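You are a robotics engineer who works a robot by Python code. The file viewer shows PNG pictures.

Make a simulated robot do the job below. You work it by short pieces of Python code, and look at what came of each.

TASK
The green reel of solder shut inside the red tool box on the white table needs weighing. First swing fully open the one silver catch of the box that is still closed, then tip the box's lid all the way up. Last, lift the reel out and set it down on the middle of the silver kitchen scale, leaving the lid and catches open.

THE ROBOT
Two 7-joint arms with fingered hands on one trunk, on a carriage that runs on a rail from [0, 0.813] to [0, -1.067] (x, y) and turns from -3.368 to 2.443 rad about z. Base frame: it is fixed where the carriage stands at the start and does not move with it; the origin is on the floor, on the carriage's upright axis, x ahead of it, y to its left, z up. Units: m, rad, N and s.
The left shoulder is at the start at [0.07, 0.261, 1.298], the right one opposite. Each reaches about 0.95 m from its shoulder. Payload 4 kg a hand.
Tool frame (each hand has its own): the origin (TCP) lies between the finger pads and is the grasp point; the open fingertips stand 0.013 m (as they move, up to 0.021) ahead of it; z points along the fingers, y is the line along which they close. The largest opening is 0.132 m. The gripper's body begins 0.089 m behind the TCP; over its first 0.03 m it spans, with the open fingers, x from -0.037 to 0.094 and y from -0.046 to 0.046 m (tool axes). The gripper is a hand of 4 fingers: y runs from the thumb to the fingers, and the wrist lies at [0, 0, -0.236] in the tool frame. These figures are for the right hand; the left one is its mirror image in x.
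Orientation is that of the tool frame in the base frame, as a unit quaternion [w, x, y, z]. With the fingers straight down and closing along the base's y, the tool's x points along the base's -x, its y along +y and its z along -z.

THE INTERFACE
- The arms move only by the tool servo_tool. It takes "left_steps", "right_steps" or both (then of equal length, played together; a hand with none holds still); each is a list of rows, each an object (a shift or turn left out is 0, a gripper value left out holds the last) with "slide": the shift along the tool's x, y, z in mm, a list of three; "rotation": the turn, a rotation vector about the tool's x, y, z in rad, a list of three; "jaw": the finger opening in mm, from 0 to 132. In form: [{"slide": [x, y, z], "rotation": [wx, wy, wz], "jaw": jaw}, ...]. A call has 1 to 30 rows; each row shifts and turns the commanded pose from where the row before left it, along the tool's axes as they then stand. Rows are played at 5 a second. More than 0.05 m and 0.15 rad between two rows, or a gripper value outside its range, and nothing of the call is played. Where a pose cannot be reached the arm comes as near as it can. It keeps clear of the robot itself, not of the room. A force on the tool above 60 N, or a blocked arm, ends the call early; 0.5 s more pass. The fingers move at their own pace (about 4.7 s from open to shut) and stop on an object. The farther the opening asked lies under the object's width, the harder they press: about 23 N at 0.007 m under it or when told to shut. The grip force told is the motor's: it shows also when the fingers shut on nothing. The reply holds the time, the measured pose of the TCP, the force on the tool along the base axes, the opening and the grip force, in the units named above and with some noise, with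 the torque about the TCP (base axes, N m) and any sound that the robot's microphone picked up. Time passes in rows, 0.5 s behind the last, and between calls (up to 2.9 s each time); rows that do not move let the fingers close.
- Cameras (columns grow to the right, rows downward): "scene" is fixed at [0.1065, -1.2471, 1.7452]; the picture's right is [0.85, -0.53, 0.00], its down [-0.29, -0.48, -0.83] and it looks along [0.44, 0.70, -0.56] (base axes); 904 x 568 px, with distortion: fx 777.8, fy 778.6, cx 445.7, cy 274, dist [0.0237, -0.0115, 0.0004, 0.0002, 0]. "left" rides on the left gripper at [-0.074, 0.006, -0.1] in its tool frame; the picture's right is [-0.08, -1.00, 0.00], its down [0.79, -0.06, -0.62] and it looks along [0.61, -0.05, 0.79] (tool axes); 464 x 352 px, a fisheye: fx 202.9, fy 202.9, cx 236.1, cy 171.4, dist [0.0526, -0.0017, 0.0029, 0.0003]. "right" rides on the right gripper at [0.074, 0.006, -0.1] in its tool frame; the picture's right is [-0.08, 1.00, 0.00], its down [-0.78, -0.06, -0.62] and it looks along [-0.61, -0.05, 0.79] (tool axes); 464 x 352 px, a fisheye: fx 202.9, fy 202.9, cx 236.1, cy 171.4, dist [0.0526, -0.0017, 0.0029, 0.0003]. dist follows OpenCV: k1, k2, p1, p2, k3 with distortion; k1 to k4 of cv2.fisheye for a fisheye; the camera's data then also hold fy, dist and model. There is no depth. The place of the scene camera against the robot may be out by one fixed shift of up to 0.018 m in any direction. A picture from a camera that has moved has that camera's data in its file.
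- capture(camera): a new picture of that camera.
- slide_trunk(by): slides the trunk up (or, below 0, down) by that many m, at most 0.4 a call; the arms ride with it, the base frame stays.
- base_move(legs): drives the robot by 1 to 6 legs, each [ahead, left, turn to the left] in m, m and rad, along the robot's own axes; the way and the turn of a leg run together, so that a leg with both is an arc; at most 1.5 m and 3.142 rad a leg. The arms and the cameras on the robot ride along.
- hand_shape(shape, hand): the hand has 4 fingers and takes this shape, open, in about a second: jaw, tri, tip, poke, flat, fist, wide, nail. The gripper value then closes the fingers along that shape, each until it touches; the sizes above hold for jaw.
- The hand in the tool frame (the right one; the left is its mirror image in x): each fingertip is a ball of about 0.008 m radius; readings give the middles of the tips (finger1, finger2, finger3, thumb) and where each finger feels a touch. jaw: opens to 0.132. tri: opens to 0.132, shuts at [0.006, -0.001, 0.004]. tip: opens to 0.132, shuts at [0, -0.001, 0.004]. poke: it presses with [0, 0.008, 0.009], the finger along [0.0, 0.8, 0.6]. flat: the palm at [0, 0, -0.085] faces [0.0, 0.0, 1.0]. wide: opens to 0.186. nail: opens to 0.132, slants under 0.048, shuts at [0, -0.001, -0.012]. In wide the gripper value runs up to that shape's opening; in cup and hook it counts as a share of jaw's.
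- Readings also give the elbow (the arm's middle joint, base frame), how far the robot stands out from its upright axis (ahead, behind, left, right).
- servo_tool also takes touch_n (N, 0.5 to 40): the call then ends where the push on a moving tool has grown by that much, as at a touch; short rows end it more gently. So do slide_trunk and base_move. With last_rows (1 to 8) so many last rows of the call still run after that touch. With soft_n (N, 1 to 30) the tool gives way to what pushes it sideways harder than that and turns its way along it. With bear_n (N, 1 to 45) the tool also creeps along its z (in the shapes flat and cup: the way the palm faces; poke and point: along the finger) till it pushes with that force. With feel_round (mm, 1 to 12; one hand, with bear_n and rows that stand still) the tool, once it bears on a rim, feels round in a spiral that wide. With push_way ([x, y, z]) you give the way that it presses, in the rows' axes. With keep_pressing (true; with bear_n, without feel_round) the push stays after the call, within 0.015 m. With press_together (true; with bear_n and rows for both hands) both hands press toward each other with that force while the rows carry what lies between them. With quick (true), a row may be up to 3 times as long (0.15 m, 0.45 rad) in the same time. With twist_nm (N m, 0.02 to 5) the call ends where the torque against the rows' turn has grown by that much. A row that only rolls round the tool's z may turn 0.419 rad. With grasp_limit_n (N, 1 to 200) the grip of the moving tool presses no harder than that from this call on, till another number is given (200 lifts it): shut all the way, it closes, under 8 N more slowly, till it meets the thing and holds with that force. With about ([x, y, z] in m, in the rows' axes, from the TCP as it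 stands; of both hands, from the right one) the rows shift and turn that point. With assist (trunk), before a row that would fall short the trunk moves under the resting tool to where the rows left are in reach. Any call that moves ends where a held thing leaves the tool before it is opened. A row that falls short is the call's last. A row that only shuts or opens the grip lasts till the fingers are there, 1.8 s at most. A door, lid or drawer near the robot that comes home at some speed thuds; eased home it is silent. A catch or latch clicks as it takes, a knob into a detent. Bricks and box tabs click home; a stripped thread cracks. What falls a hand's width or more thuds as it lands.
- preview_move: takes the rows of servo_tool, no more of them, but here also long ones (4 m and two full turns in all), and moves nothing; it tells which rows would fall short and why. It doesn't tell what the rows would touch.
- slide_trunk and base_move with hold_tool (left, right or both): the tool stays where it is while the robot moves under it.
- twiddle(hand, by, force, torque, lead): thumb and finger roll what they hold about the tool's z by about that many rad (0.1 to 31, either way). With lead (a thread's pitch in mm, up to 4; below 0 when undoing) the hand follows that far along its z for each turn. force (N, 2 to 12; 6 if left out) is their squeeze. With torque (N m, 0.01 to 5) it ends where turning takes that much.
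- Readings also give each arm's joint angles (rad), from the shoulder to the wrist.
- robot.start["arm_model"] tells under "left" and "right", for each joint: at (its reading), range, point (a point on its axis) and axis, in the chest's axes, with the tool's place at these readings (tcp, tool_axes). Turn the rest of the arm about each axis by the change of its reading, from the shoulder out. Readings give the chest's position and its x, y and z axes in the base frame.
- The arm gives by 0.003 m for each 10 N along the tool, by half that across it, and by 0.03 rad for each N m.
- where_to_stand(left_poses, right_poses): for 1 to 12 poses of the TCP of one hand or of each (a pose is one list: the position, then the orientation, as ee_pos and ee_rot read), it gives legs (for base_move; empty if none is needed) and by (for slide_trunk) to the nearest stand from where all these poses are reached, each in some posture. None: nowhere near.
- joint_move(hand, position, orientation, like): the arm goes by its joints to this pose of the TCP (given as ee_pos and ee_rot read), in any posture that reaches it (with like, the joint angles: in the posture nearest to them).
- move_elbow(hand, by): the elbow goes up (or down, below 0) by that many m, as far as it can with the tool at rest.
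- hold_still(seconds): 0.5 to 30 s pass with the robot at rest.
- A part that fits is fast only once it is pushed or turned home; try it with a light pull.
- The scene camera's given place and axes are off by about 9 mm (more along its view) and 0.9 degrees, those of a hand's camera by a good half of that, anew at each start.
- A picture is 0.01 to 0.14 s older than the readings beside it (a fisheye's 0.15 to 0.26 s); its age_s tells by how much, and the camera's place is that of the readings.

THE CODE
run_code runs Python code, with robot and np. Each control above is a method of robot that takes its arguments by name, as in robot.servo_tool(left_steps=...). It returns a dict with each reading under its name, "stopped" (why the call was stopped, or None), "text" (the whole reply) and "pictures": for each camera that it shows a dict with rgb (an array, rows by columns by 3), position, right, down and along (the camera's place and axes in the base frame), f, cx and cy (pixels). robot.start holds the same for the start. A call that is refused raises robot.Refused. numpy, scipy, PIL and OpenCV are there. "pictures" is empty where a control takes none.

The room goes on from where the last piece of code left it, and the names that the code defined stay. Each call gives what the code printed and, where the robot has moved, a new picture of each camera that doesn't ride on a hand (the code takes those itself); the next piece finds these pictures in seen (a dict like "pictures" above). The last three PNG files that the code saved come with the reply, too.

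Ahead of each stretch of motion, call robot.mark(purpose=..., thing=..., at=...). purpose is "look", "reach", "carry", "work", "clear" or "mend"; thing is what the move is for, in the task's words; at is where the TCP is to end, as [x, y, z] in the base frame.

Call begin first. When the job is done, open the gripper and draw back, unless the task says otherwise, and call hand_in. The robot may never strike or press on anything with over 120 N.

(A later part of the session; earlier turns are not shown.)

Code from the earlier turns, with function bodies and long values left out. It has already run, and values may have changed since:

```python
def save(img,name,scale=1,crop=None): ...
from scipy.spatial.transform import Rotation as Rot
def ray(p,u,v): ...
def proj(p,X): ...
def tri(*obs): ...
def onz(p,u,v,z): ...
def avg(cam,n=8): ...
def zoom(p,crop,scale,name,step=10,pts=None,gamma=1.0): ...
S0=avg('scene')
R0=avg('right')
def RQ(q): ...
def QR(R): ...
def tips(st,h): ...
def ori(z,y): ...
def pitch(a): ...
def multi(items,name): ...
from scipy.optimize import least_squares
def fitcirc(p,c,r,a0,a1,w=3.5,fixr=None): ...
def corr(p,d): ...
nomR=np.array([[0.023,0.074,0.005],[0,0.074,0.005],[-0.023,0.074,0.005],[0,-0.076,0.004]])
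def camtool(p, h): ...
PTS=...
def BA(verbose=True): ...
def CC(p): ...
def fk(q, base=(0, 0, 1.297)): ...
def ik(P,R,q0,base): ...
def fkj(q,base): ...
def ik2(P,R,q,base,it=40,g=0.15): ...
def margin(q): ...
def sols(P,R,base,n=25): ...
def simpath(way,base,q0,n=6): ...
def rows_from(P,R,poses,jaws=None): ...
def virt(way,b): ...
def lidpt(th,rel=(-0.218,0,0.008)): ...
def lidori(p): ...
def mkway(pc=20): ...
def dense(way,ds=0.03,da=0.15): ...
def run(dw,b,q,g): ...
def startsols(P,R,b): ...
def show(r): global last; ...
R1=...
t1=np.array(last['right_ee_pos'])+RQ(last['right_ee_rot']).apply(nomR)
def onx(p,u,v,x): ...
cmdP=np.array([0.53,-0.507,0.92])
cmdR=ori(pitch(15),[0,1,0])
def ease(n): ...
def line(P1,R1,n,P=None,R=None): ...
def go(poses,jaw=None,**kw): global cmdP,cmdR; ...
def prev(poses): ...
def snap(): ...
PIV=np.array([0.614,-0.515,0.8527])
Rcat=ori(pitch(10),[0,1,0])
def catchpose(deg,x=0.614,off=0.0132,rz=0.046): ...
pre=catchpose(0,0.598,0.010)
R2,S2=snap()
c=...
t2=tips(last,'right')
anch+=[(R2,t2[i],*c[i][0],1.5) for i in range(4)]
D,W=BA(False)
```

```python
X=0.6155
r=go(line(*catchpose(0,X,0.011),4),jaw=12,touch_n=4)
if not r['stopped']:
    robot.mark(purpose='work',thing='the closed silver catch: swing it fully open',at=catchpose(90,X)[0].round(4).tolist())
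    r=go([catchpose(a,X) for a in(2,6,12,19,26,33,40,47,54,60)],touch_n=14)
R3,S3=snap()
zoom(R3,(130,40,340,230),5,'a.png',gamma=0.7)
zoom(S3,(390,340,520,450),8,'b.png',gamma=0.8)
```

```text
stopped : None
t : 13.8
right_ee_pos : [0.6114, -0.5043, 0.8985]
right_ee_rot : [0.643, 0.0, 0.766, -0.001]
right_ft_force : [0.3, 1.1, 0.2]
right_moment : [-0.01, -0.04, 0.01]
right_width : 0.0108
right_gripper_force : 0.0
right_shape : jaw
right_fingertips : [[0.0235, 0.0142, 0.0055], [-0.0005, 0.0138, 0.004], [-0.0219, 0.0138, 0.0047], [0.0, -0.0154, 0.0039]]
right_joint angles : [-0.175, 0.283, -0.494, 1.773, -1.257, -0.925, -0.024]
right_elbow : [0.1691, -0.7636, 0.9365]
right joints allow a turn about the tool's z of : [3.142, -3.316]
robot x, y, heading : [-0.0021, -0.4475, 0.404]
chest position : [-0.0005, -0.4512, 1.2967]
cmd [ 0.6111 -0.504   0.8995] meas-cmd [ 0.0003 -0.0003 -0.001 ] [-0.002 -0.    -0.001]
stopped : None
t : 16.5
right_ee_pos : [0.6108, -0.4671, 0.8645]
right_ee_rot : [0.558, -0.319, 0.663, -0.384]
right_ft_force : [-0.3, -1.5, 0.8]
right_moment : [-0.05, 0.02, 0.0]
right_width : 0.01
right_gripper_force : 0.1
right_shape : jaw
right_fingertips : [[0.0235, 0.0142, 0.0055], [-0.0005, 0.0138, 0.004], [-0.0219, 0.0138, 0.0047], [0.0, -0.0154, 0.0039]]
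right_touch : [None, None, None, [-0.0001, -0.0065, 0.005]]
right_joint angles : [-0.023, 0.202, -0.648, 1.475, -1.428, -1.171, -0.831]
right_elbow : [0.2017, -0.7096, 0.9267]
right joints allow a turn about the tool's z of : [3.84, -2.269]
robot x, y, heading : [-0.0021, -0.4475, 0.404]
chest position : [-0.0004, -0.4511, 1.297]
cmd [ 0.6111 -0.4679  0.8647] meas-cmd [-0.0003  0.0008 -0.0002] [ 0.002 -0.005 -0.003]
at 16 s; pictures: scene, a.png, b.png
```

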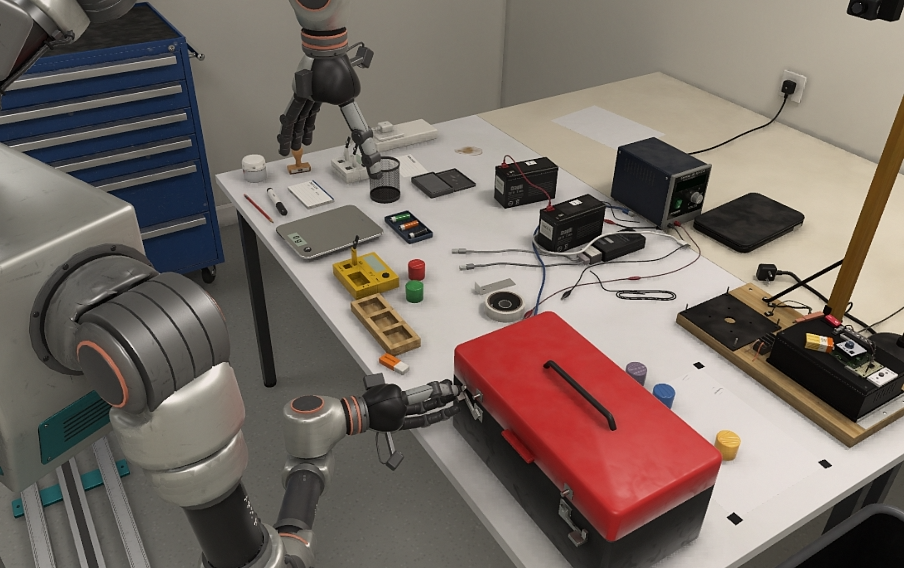

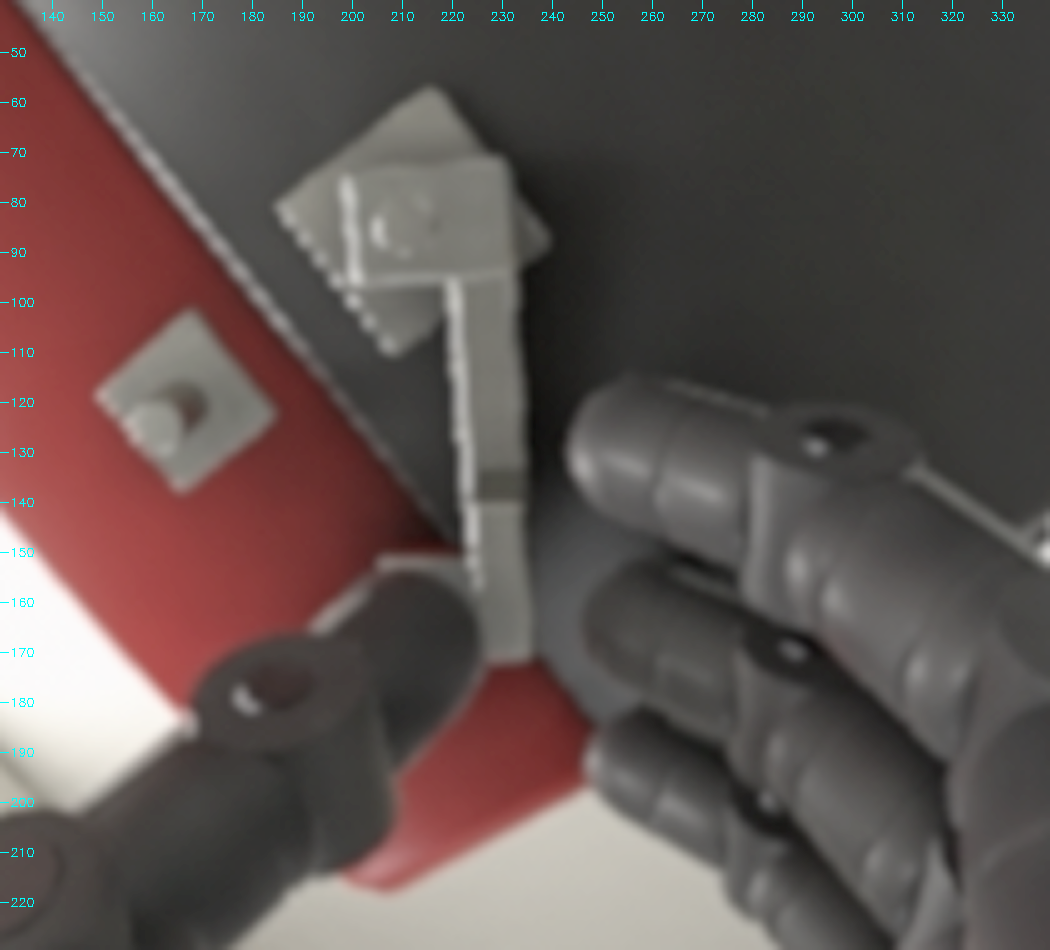

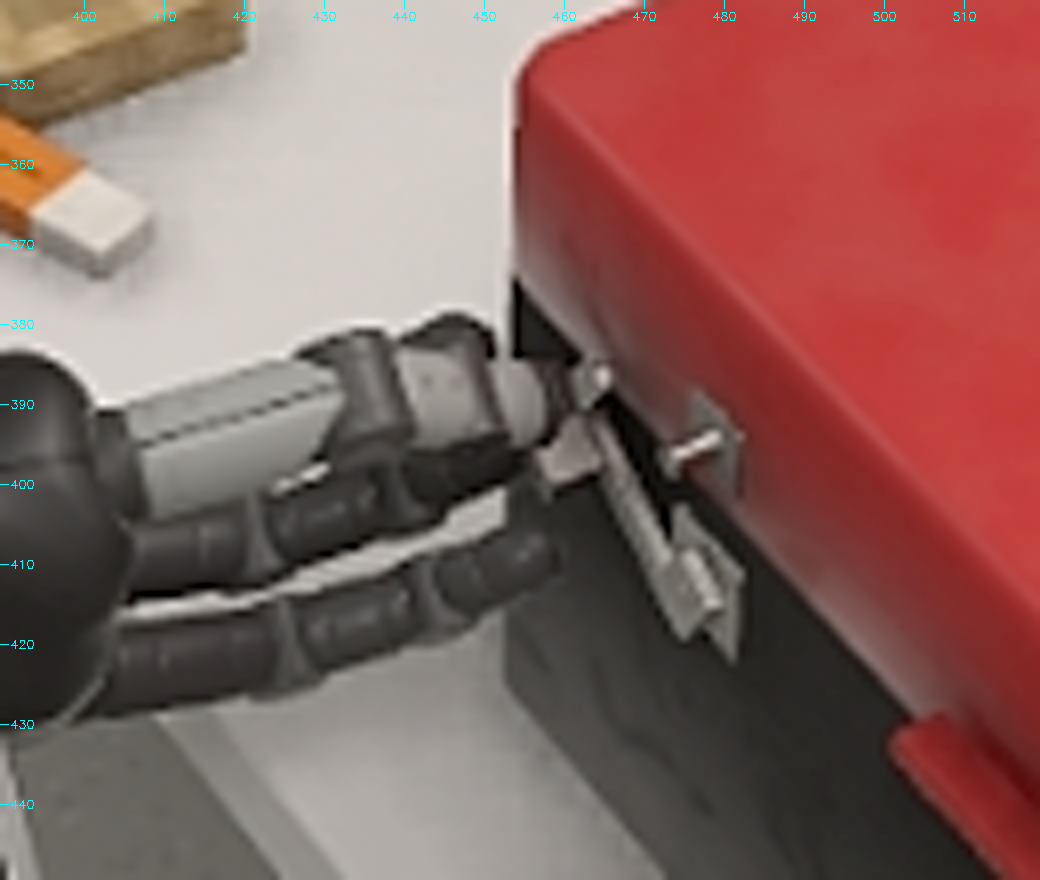

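```python
r=go([catchpose(a,X) for a in(65,71,77,82,85,87,88.5,90,91.5,93,94.5,96,97.5,99)],touch_n=4)
print('angle',np.degrees((RQ(r['right_ee_rot'])*Rcat.inv()).as_rotvec()))
R4,S4=snap()
zoom(R4,(130,40,340,230),5,'a.png',gamma=0.7)
zoom(S4,(390,350,520,460),8,'b.png',gamma=0.8)
```

```text
stopped : stopped in row 14 (right hand): the force on the tool changed by as much as was asked; the commanded pose now lies on the row's line, as far along as the tool got
t : 20.2
right_ee_pos : [0.611, -0.4712, 0.8364]
right_ee_rot : [-0.422, 0.485, -0.498, 0.583]
right_ft_force : [0.0, 1.5, 3.9]
right_moment : [-0.03, -0.03, 0.03]
right_width : 0.0117
right_gripper_force : 0.0
right_shape : jaw
right_fingertips : [[0.0235, 0.0142, 0.0055], [-0.0005, 0.0138, 0.004], [-0.0219, 0.0138, 0.0047], [-0.0005, -0.0176, 0.0038]]
right_touch : [None, None, None, [-0.001, -0.0099, 0.0064]]
right_joint angles : [0.028, 0.206, -0.698, 1.264, -1.562, -1.246, -1.267]
right_elbow : [0.2207, -0.7026, 0.9307]
right joints allow a turn about the tool's z of : [4.189, -1.745]
robot x, y, heading : [-0.0021, -0.4475, 0.404]
chest position : [-0.0012, -0.4512, 1.2974]
stopped in row 14 (right hand) : the force on the tool changed by as much as was asked; the commanded pose now lies on the row's line, as far along as the tool got
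cmd [ 0.611  -0.4712  0.8364] meas-cmd [0. 0. 0.] [0. 0. 0.]
angle [-98.55953509  -0.41101682  -0.41765752]
at 20 s; pictures: scene, a.png, b.png
```

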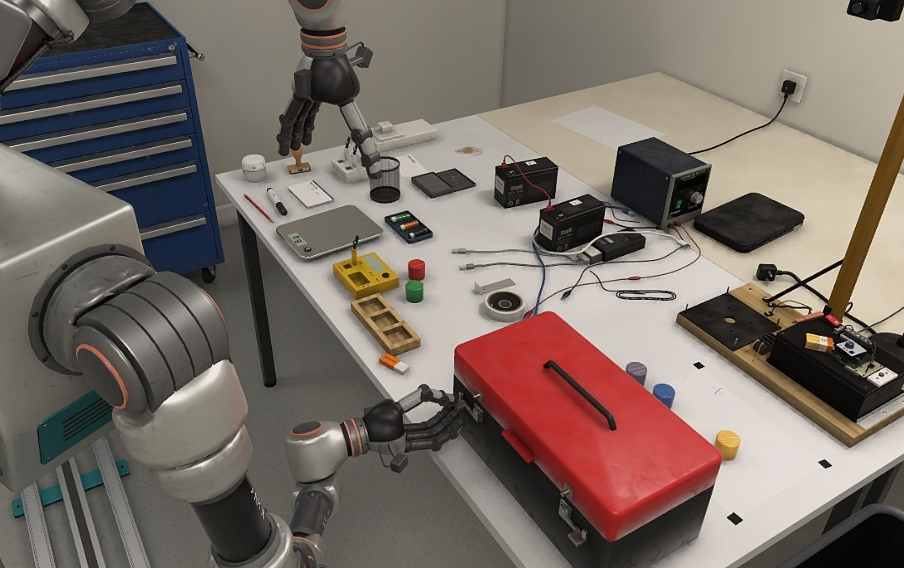

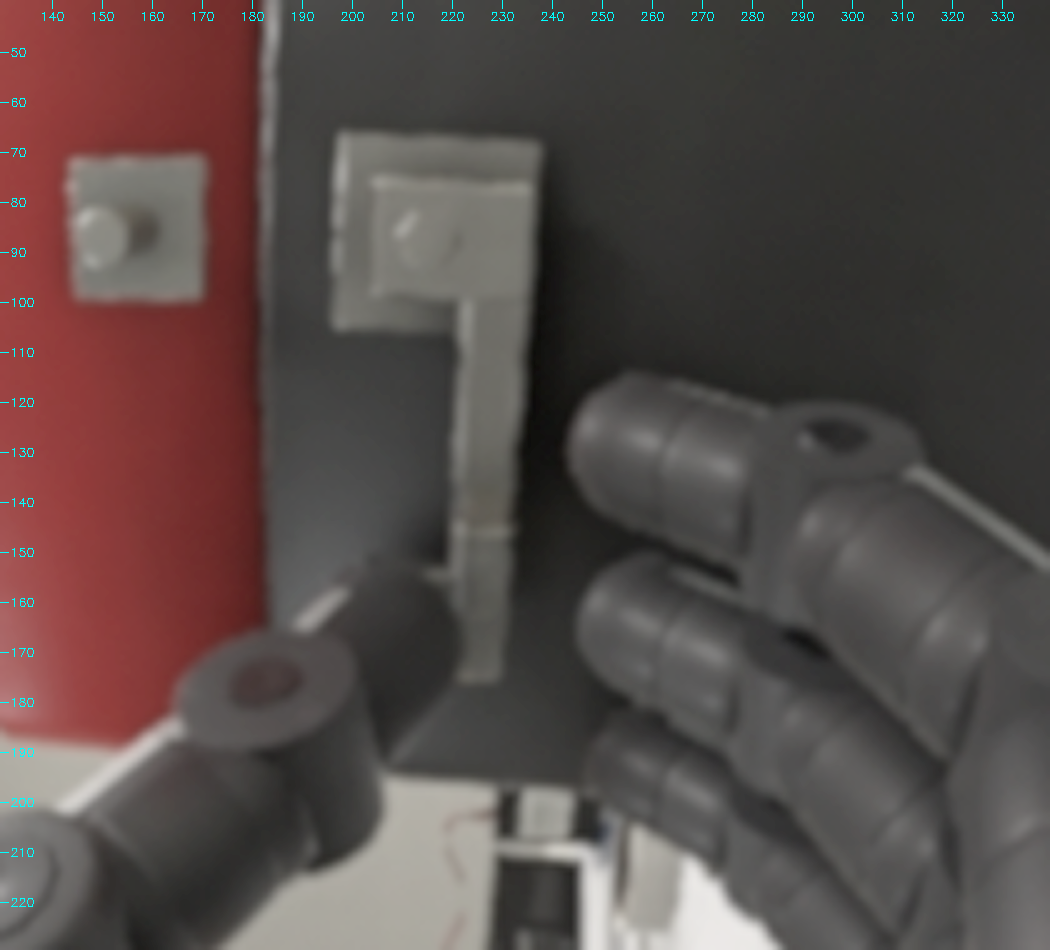

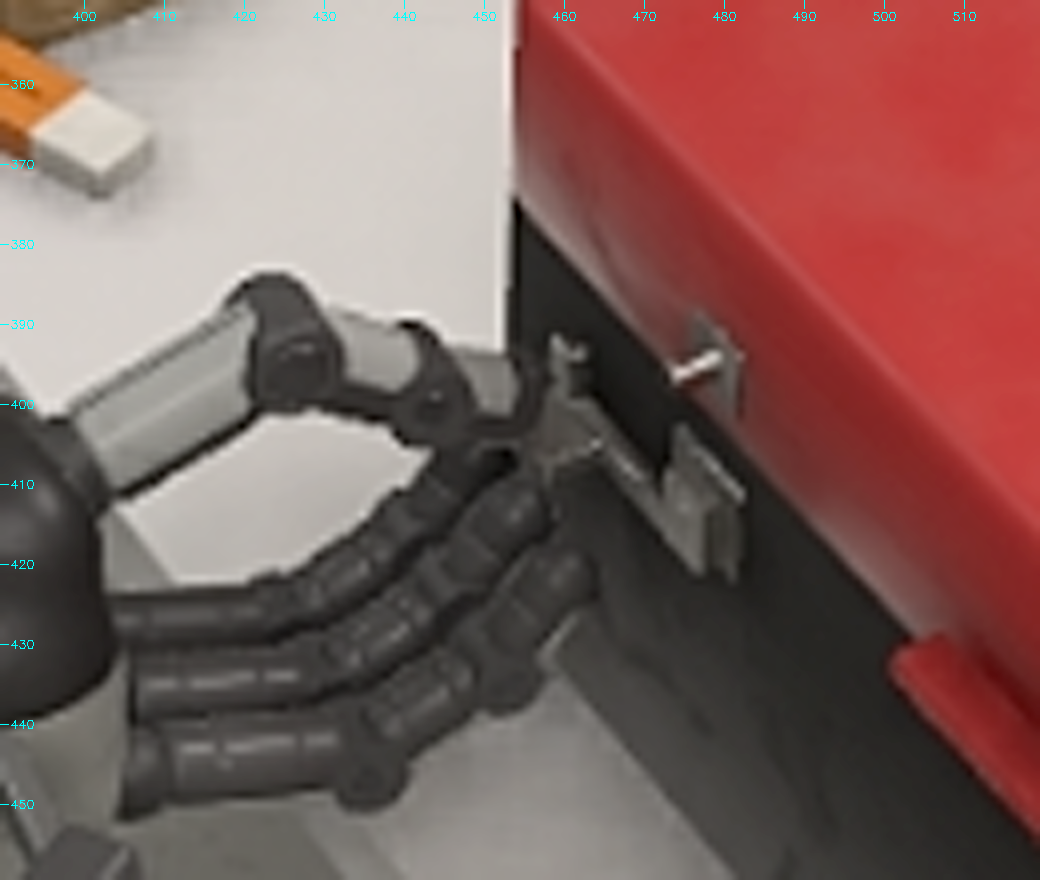

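```python
from scipy.interpolate import BSpline
def bez(ctrl,R1,n,R0=None,rot=(0,1)):
    C=np.array([cmdP]+[np.array(c,float) for c in ctrl]); k=min(3,len(C)-1)
    kn=np.concatenate([[0]*k,np.linspace(0,1,len(C)-k+1),[1]*k]); sp=BSpline(kn,C,k)
    u=np.linspace(0,1,400); Pp=sp(u); L=np.concatenate([[0],np.cumsum(np.linalg.norm(np.diff(Pp,axis=0),axis=1))]); L/=L[-1]
    R0=cmdR if R0 is None else R0; rv=(R1*R0.inv()).as_rotvec()
    return [(sp(np.interp(s,L,u)),Rot.from_rotvec(rv*np.clip((s-rot[0])/(rot[1]-rot[0]),0,1))*R0) for s in ease(n)]
YL=-0.6265
path=bez([[0.592,-0.471,0.839],[0.586,-0.49,0.845],[0.586,-0.61,0.878],[0.592,YL,0.881],[0.604,YL,0.881]],lidori(2),13,rot=(0.1,0.9))
H=np.array([0.842,YL,0.873]); REL=np.array([0.6215,YL,0.881])-H
def hp(th): return np.interp(th,[0,20,40,60,80,100,115],[2,17,32,47,62,75,80])
prev(path+[(lidpt(th,REL),lidori(hp(th))) for th in range(0,116,10)])
robot.mark(purpose='reach',thing="the front lip of the tool box's lid",at=[0.6215,YL,0.881])
r=go(path,jaw=12)
if not r['stopped']: r=go(line([0.6215,YL,0.881],lidori(2),5),touch_n=3.5)
R5,S5=snap()
zoom(R5,(130,40,340,230),5,'a.png',gamma=0.7)
zoom(S5,(430,370,580,490),7,'b.png',gamma=0.8)
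```

```text
every row is in reach
right fingertips at the last pose, as now bent (base frame): [[0.915, -0.654, 1.06], [0.914, -0.631, 1.062], [0.914, -0.608, 1.062], [0.945, -0.631, 1.069]]
stopped : None
t : 23.2
right_ee_pos : [0.6045, -0.6269, 0.8746]
right_ee_rot : [0.494, -0.505, 0.515, -0.485]
right_ft_force : [0.3, -0.2, 0.2]
right_moment : [-0.02, -0.03, -0.02]
right_width : 0.0113
right_gripper_force : 0.1
right_shape : jaw
right_fingertips : [[0.0235, 0.0142, 0.0055], [-0.0005, 0.0138, 0.004], [-0.0219, 0.0138, 0.0047], [0.0002, -0.0146, 0.0032]]
right_joint angles : [-0.276, 0.674, -0.562, 1.709, -1.393, -1.037, -1.038]
right_elbow : [0.1988, -0.8912, 1.0011]
right joints allow a turn about the tool's z of : [4.014, -1.92]
robot x, y, heading : [-0.0021, -0.4475, 0.404]
chest position : [-0.0001, -0.4526, 1.298]
cmd [ 0.604  -0.6265  0.881 ] meas-cmd [ 0.0005 -0.0004 -0.0064] [ 0.019  0.006 -0.001]
stopped : stopped in row 5 (right hand): the force on the tool changed by as much as was asked; the commanded pose now lies on the row's line, as far along as the tool got
t : 25.1
right_ee_pos : [0.6207, -0.6264, 0.8756]
right_ee_rot : [0.494, -0.505, 0.515, -0.485]
right_ft_force : [0.0, 0.0, 1.0]
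right_moment : [-0.01, 0.01, 0.01]
right_width : 0.0121
right_gripper_force : 0.1
right_shape : jaw
right_fingertips : [[0.0235, 0.0142, 0.0055], [-0.0005, 0.0138, 0.004], [-0.0219, 0.0138, 0.0047], [-0.0004, -0.0162, 0.0029]]
right_touch : [None, None, None, [-0.0001, -0.009, 0.0053]]
right_joint angles : [-0.243, 0.672, -0.557, 1.686, -1.375, -1.012, -1.044]
right_elbow : [0.2089, -0.8862, 0.9975]
right joints allow a turn about the tool's z of : [4.014, -1.92]
robot x, y, heading : [-0.0021, -0.4475, 0.404]
chest position : [-0.0005, -0.4527, 1.298]
stopped in row 5 (right hand) : the force on the tool changed by as much as was asked; the commanded pose now lies on the row's line, as far along as the tool got
cmd [ 0.6207 -0.6264  0.8756] meas-cmd [0. 0. 0.] [0. 0. 0.]
at 25 s; pictures: scene, a.png, b.png
```

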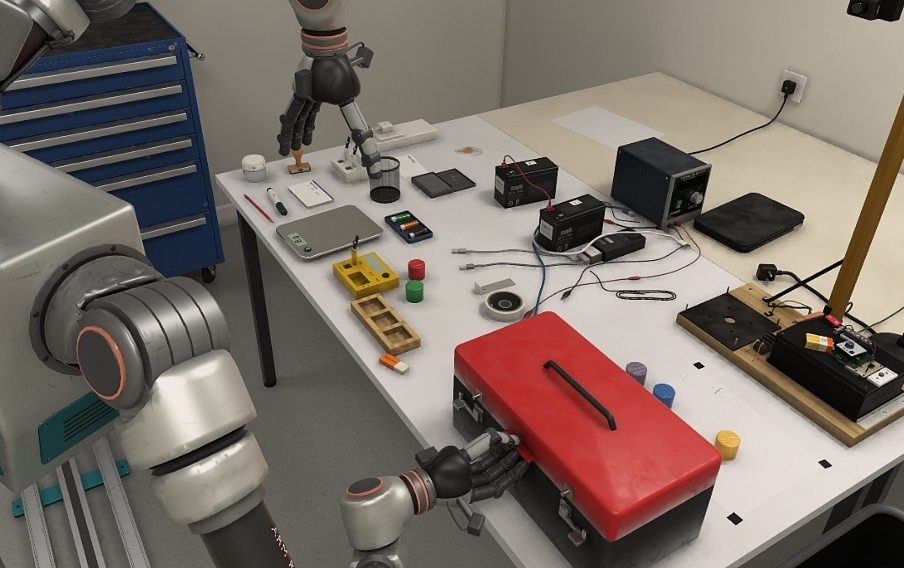

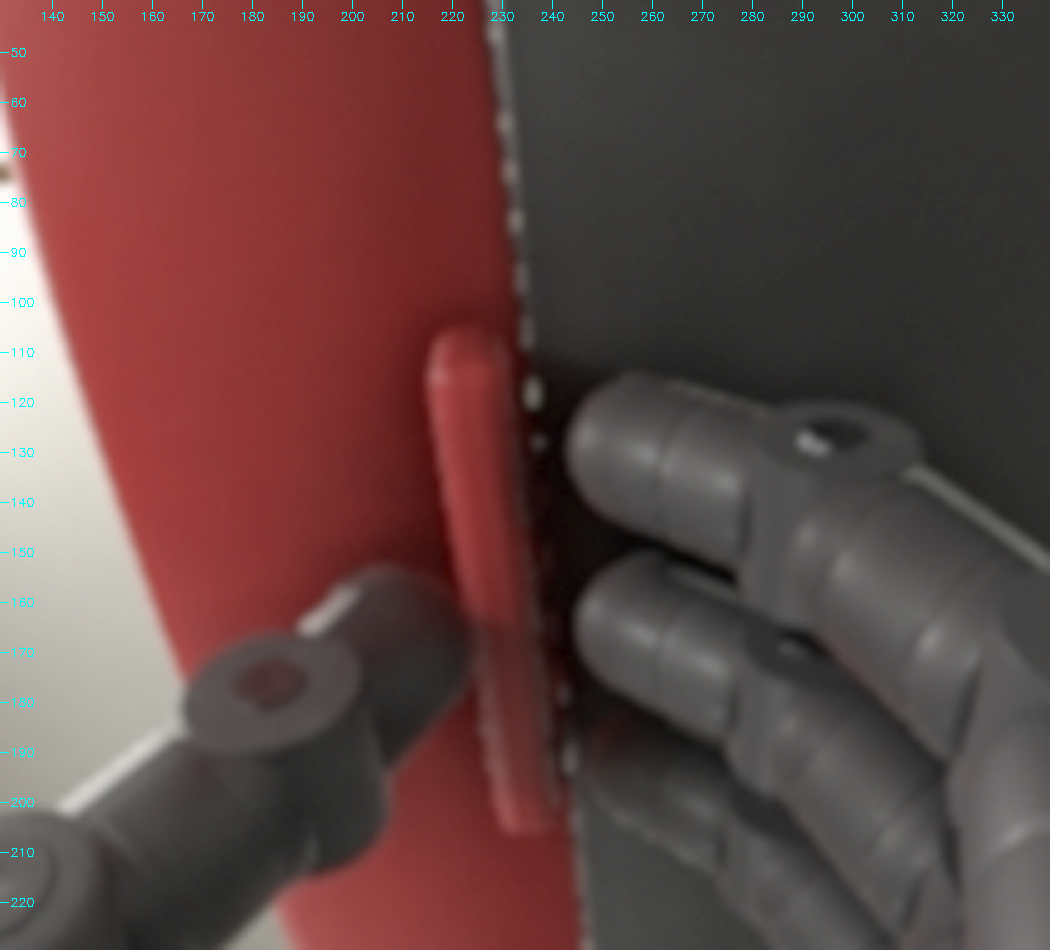

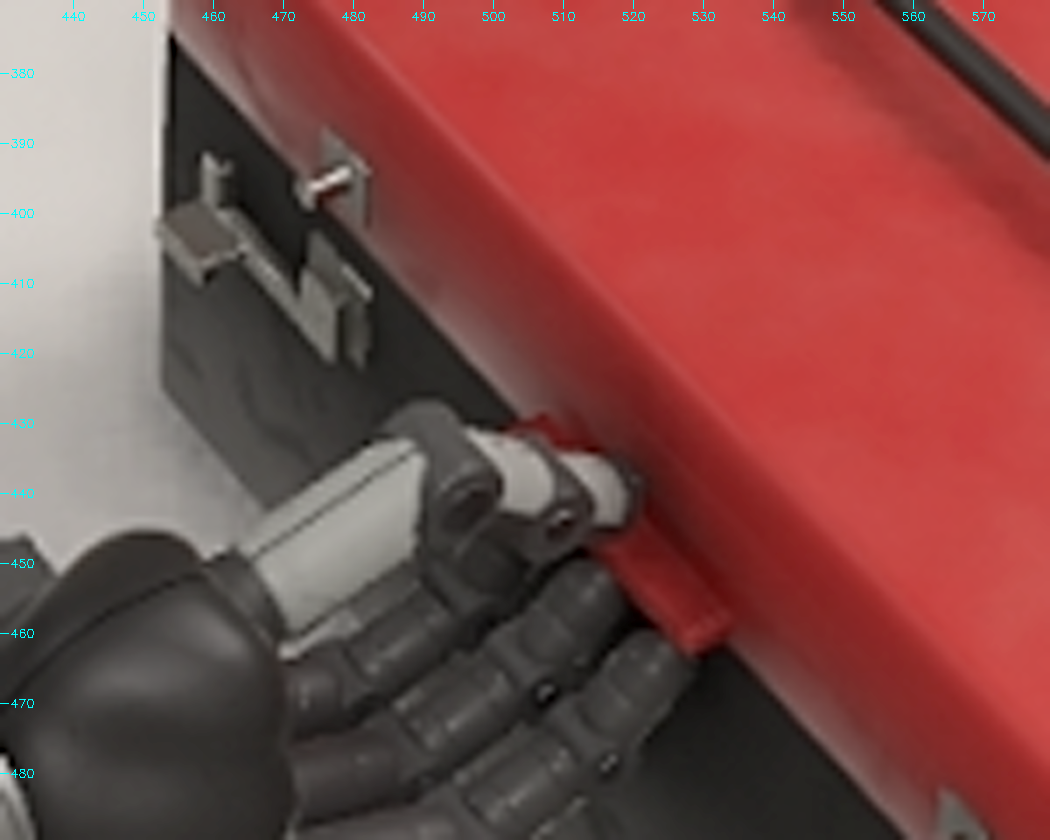

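```python
def sync(n=8):
    global cmdP,cmdR
    rng=np.random.default_rng(1); A=[];B=[]; ft=np.array(last['right_fingertips'])
    for i in range(n):
        if i%2==0: d=rng.normal(size=3); d*=0.4/np.linalg.norm(d)
        else: d=-d
        r=robot.preview_move(right_steps=[{'slide':(d*1000).tolist()}])
        k=[k for k in r if 'fingertips' in k][0]
        A.append(ft+d);B.append(np.array(r[k]))
    A=np.vstack(A);B=np.vstack(B); R,_=Rot.align_vectors(B-B.mean(0),A-A.mean(0)); P=B.mean(0)-R.apply(A.mean(0))
    print('sync',P.round(4),'d',(P-cmdP).round(4),(R*cmdR.inv()).as_rotvec().round(4),'res',np.abs(R.apply(A)+P-B).max().round(4))
    cmdP,cmdR=P,R
sync()
for n,u,v,z in [('seam back near',714.5,485,0.873),('seam front near',611,541.5,0.873),('bottom back near',697.5,538,0.753),('lid back edge',640,385,0.926),('lid back edge',580,330,0.926)]: print(n,onz(CC(S0),u,v,z))
print(onx(CC(R5),215,115,0.6235),onx(CC(R5),228,115,0.6235),onx(CC(R5),229,205,0.6235),onx(CC(R5),238,205,0.6235))
zoom(S0,(660,420,760,568),7,'a.png',gamma=0.7,pts=[[0.841,-0.821,z] for z in(0.753,0.873,0.929)])
```

```text
sync [ 0.6216 -0.6268  0.8754] d [ 0.0009 -0.0004 -0.0002] [-0.0007  0.0028  0.0009] res 0.0014
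seam back near [ 0.8326 -0.8267  0.873 ]
seam front near [ 0.6403 -0.8232  0.873 ]
bottom back near [ 0.8322 -0.8257  0.753 ]
lid back edge [ 0.84  -0.655  0.926]
lid back edge [ 0.848  -0.5008  0.926 ]
[ 0.6235 -0.6598  0.8839] [ 0.6235 -0.659   0.8775] [ 0.6235 -0.594   0.8846] [ 0.6235 -0.5931  0.8784]
at 25 s; pictures: scene, a.png
```

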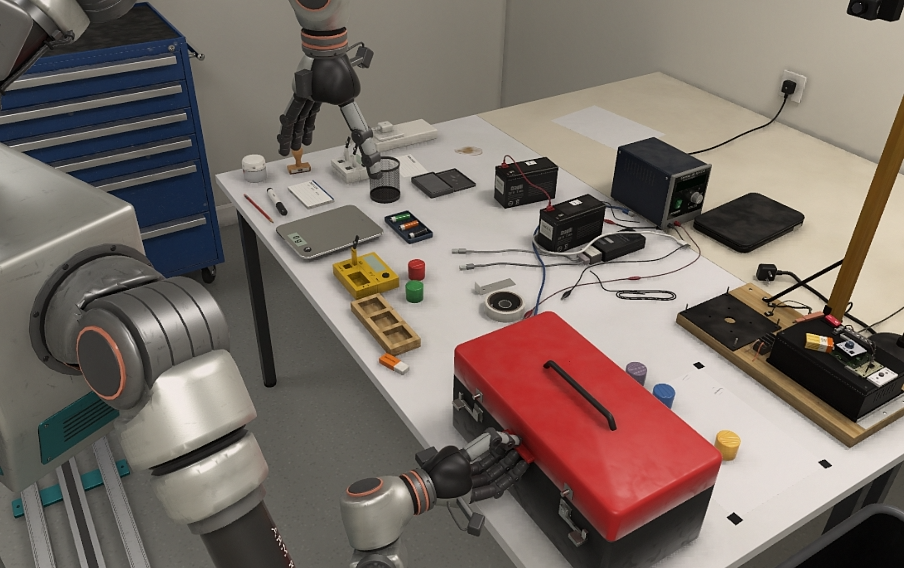

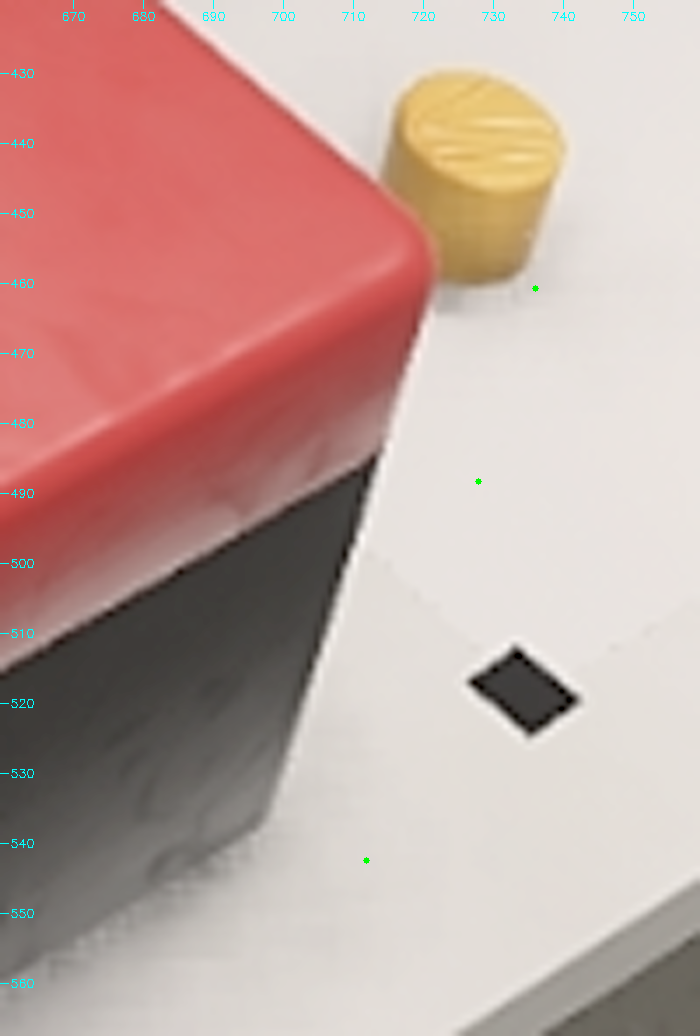

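```python
H=np.array([0.840,YL,0.874])
def hp(th): return np.interp(th,[0,20,40,60,80,100,115],[2,19,35,50,64,76,82])
def Ry(d): return Rot.from_rotvec([0,np.radians(d),0])
def lidpose(th,xt=0.6257,zc=0.884):
    R=lidori(hp(th)); Rl=Ry(-th)*R
    tl=np.array([xt-Rl.apply([0,-0.015,0.0035])[0],YL,zc])
    return (H+Ry(th).apply(tl-H),R)
robot.mark(purpose='work',thing="the tool box's lid: tip it all the way up",at=lidpose(100)[0].round(4).tolist())
path=[lidpose(0,0.6250,0.880),lidpose(0.3,0.6253)]+[lidpose(t) for t in(1.5,3.5,6,9,12.5,16,19.5,23,26.5,30,33,35.5,37)]
r=go(path)
R6,S6=snap()
zoom(R6,(130,40,340,230),5,'a.png',gamma=0.7)
zoom(S6,(430,230,780,568),3,'b.png',gamma=0.8,step=20)
```

```text
stopped : None
t : 28.5
right_ee_pos : [0.6706, -0.6258, 1.0128]
right_ee_rot : [-0.34, 0.62, -0.62, 0.34]
right_ft_force : [-1.1, -0.4, -0.9]
right_moment : [0.02, 0.01, 0.01]
right_width : 0.0123
right_gripper_force : 0.0
right_shape : jaw
right_fingertips : [[0.023, 0.0151, 0.0058], [-0.0004, 0.0152, 0.0056], [-0.0229, 0.0154, 0.0059], [0.0002, -0.016, 0.0036]]
right_touch : [[0.0226, 0.0071, 0.0061], [0.0004, 0.0072, 0.0067], None, None]
right_joint angles : [0.03, 0.876, -0.463, 2.29, -0.145, -1.386, -1.922]
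right_elbow : [0.3076, -0.905, 1.0526]
right joints allow a turn about the tool's z of : [2.443, -1.571]
robot x, y, heading : [-0.0021, -0.4475, 0.404]
chest position : [-0.0003, -0.4527, 1.298]
cmd [ 0.673  -0.6265  1.0124] meas-cmd [-0.0024  0.0007  0.0004] [ 0.    -0.001  0.   ]
at 28 s; pictures: scene, a.png, b.png
```

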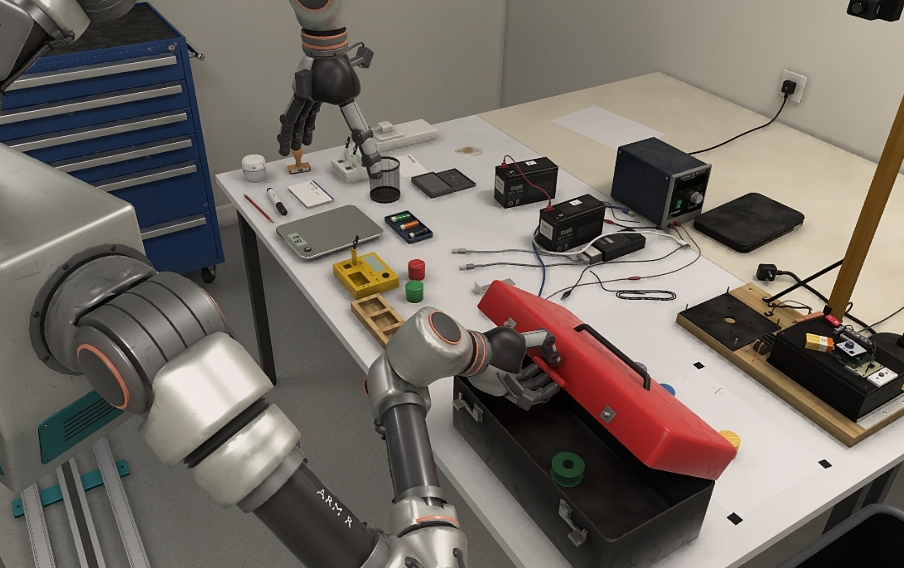

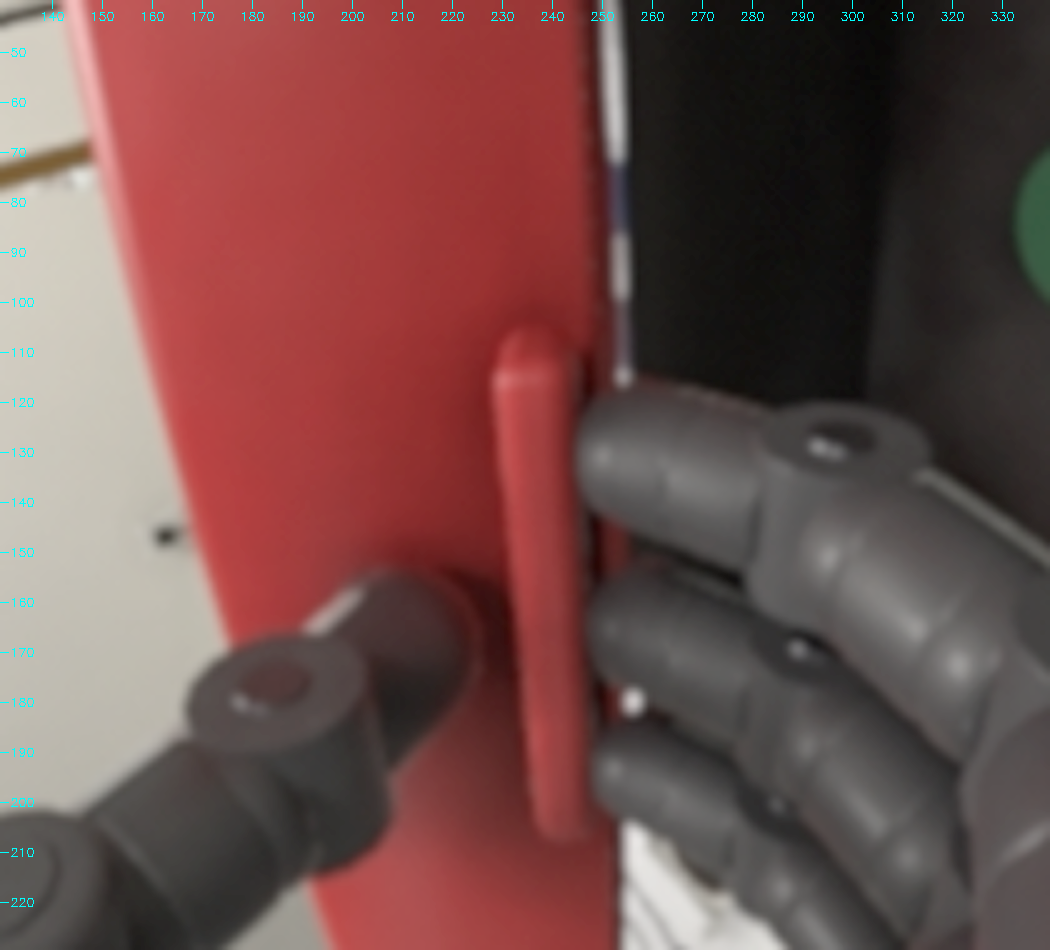

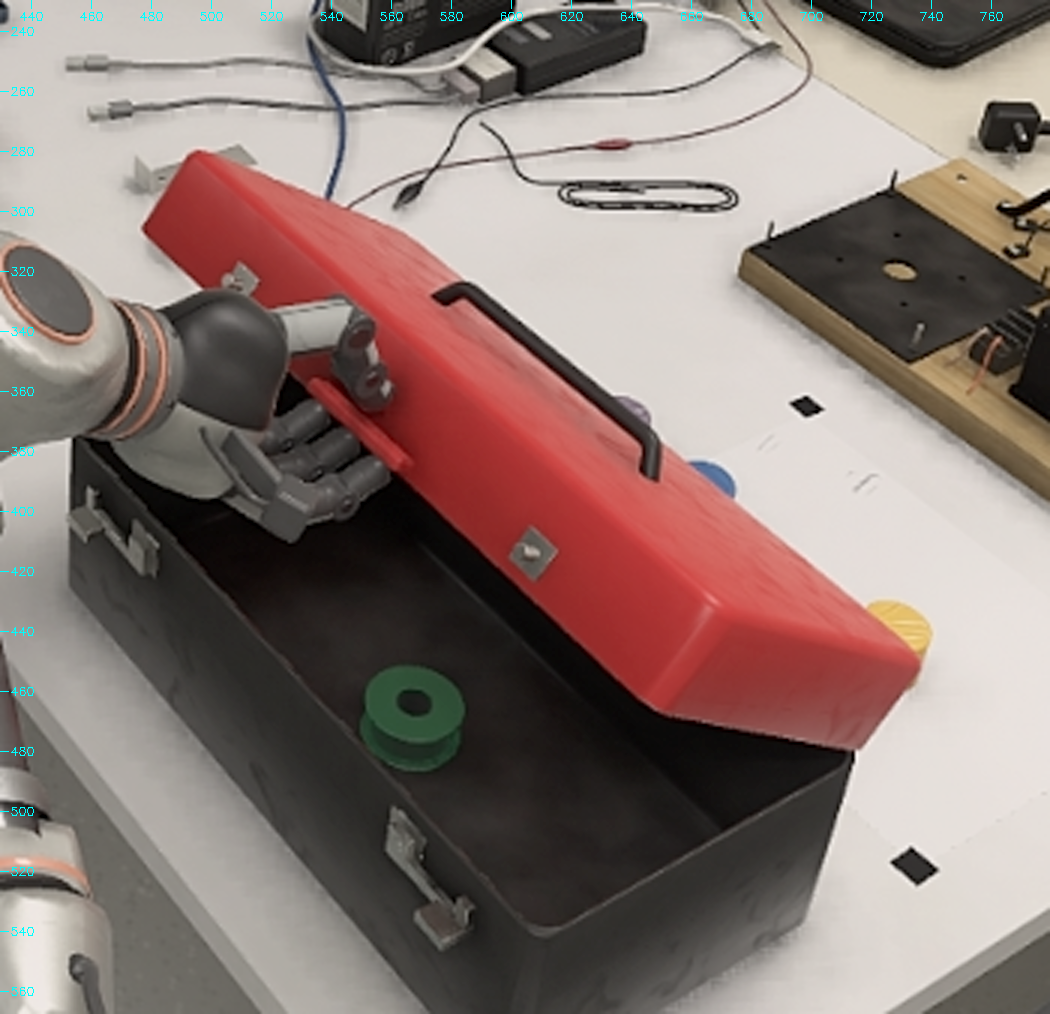

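```python
def ony(p,u,v,y):
    o,d=ray(p,u,v); return (o+d*(y-o[1])/d[1])
Sc=CC(S0)
pairs=[(ony(Sc,613,428.5,-0.7064),ony(Sc,646,388,-0.7064)),(ony(Sc,561.7,493.7,-0.7382),ony(Sc,604.5,413.5,-0.7382)),(ony(Sc,714.3,484.3,-0.8225),ony(Sc,716,479.3,-0.8225)),
(ony(Sc,571.3,500.3,-0.7473),ony(Sc,608,423,-0.7473)),(ony(Sc,453.7,373.8,-0.434),ony(Sc,476.7,306,-0.434)),
(ony(CC(R5),215,115,-0.6598),ony(CC(R6),228,115,-0.6598)),(ony(CC(R5),229.5,205.7,-0.593),ony(CC(R6),237,207.3,-0.593))]
def hinge(pairs):
    A=np.array([a for a,b in pairs]);B=np.array([b for a,b in pairs])
    f=lambda x:((Ry(x[2]).apply(A-[x[0],0,x[1]])+[x[0],0,x[1]])-B)[:,[0,2]].ravel()
    s=least_squares(f,[0.84,0.874,37]); print(s.x.round(4),(s.fun*1000).round(1))
hinge(pairs); hinge(pairs[:5])
for a,b in pairs: print(a.round(4),b.round(4),np.linalg.norm((a-H)[[0,2]]).round(4),np.linalg.norm((b-H)[[0,2]]).round(4))
sync()
prev([lidpose(t) for t in range(45,116,10)])
save(R6['rgb'],'r.png',2)
```

```text
[ 0.8532  0.8699 35.0238] [ 1.9  1.3 -2.9  4.   0.3 -1.4  0.1 -1.9 -0.9 -3.1  0.6  0.6  0.8  0.6]
[ 0.8529  0.8699 35.2156] [ 2.2  1.3 -2.4  4.5  0.3 -1.6  0.5 -1.5 -0.5 -2.7]
[ 0.7382 -0.7064  0.9293] [ 0.7913 -0.7064  0.9833] 0.1159 0.1197
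[ 0.6229 -0.7382  0.8911] [ 0.6796 -0.7382  1.0155] 0.2178 0.2138
[ 0.8387 -0.8225  0.8666] [ 0.8391 -0.8225  0.877 ] 0.0075 0.0031
[ 0.6339 -0.7473  0.88  ] [ 0.6793 -0.7473  1.006 ] 0.2062 0.2079
[ 0.6376 -0.434   0.8713] [ 0.6784 -0.434   0.9979] 0.2024 0.2037
[ 0.6235 -0.6598  0.8839] [ 0.6725 -0.6598  1.0127] 0.2167 0.2174
[ 0.6237 -0.593   0.8843] [ 0.6727 -0.593   1.0129] 0.2165 0.2174
sync [ 0.6723 -0.6265  1.0128] d [-0.0007 -0.      0.0004] [-0.0001 -0.0001 -0.0006] res 0.0014
right hand would fall short: row 8 (row 8: the arm is stretched; short by 0.018 m and 0.035 rad; no clear posture reaches the last pose from here; it does with the tool turned by [0.0, -0.524, 0.0] rad about the base axes; with assist the robot looks for a place from which the rows are in reach)
right fingertips at the last pose, as now bent (base frame): [[0.924, -0.65, 1.051], [0.924, -0.627, 1.051], [0.923, -0.604, 1.052], [0.953, -0.627, 1.058]]
at 28 s; pictures: scene, r.png
```

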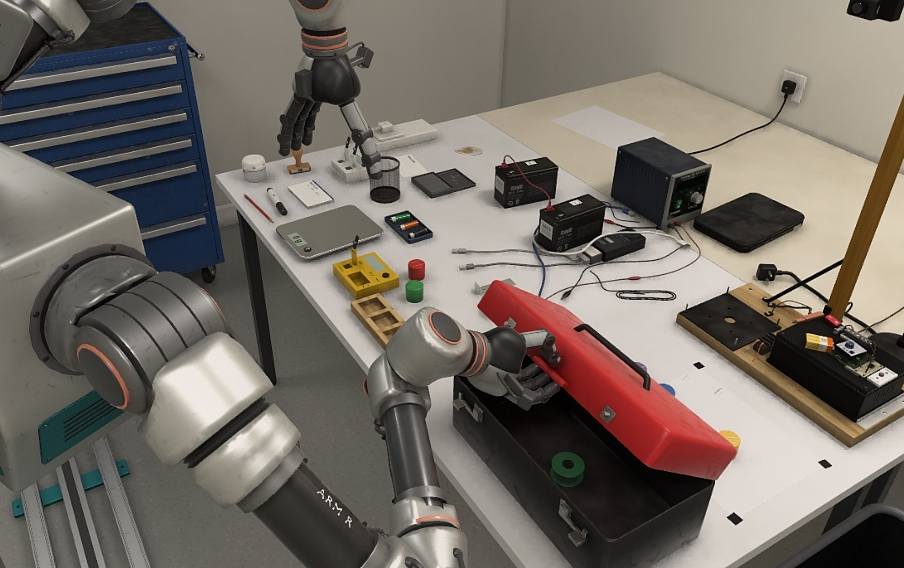

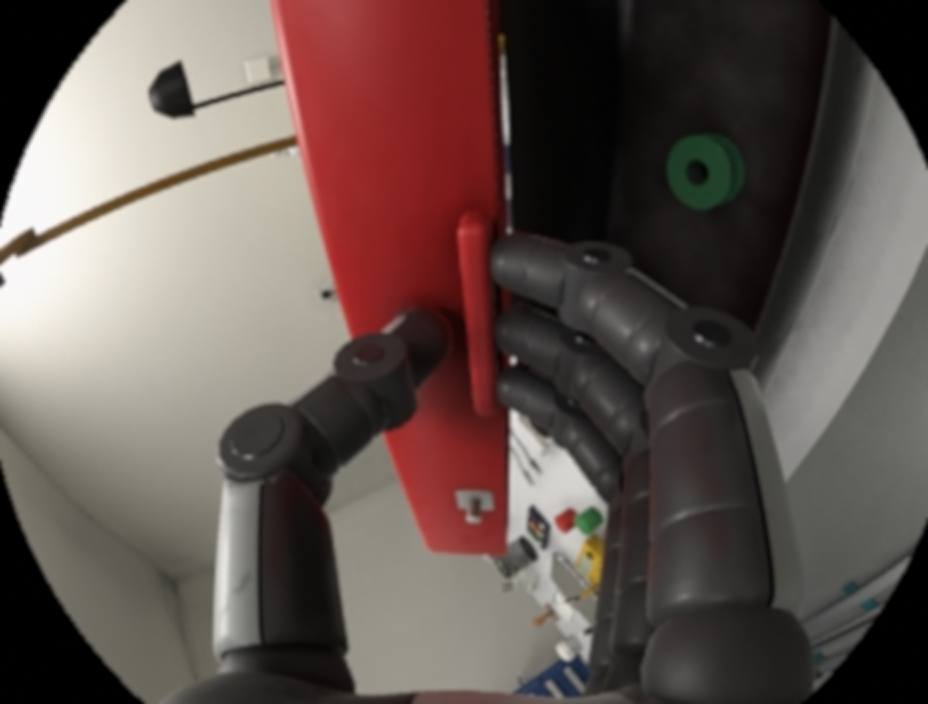

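```python
H=np.array([0.8455,YL,0.8735])
def hp(th): return np.interp(th,[0,20,36,60,80,100,115],[2,19,32.6,50,63,73,76])
print(lidpose(36)[0],cmdP)
path=[lidpose(t) for t in(37.5,40,43,46.5,50,53.5,57,60.5,64,67,69,70)]
r=go(path)
R7,S7=snap()
zoom(R7,(130,40,340,230),5,'a.png',gamma=0.7)
zoom(S7,(430,200,800,568),3,'b.png',gamma=0.8,step=20)
```

```text
[ 0.67174293 -0.6265      1.01272061] [ 0.67228474 -0.62652418  1.01275773]
stopped : None
t : 31.3
right_ee_pos : [0.7817, -0.6273, 1.0834]
right_ee_rot : [-0.205, 0.677, -0.677, 0.204]
right_ft_force : [0.2, 0.0, 0.4]
right_moment : [-0.01, 0.02, -0.03]
right_width : 0.0111
right_gripper_force : 0.0
right_shape : jaw
right_fingertips : [[0.0237, 0.0143, 0.0061], [-0.0003, 0.0139, 0.006], [-0.0225, 0.0134, 0.0063], [0.0002, -0.016, 0.0036]]
right_joint angles : [0.672, 0.826, -0.468, 1.939, 0.602, -1.724, -2.239]
right_elbow : [0.4406, -0.8353, 1.1115]
right joints allow a turn about the tool's z of : [5.411, -1.047]
robot x, y, heading : [-0.0021, -0.4475, 0.404]
chest position : [-0.0004, -0.452, 1.2987]
cmd [ 0.7802 -0.6265  1.0835] meas-cmd [ 0.0015 -0.0008 -0.0001] [ 0.001 -0.002  0.   ]
at 31 s; pictures: scene, a.png, b.png
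```

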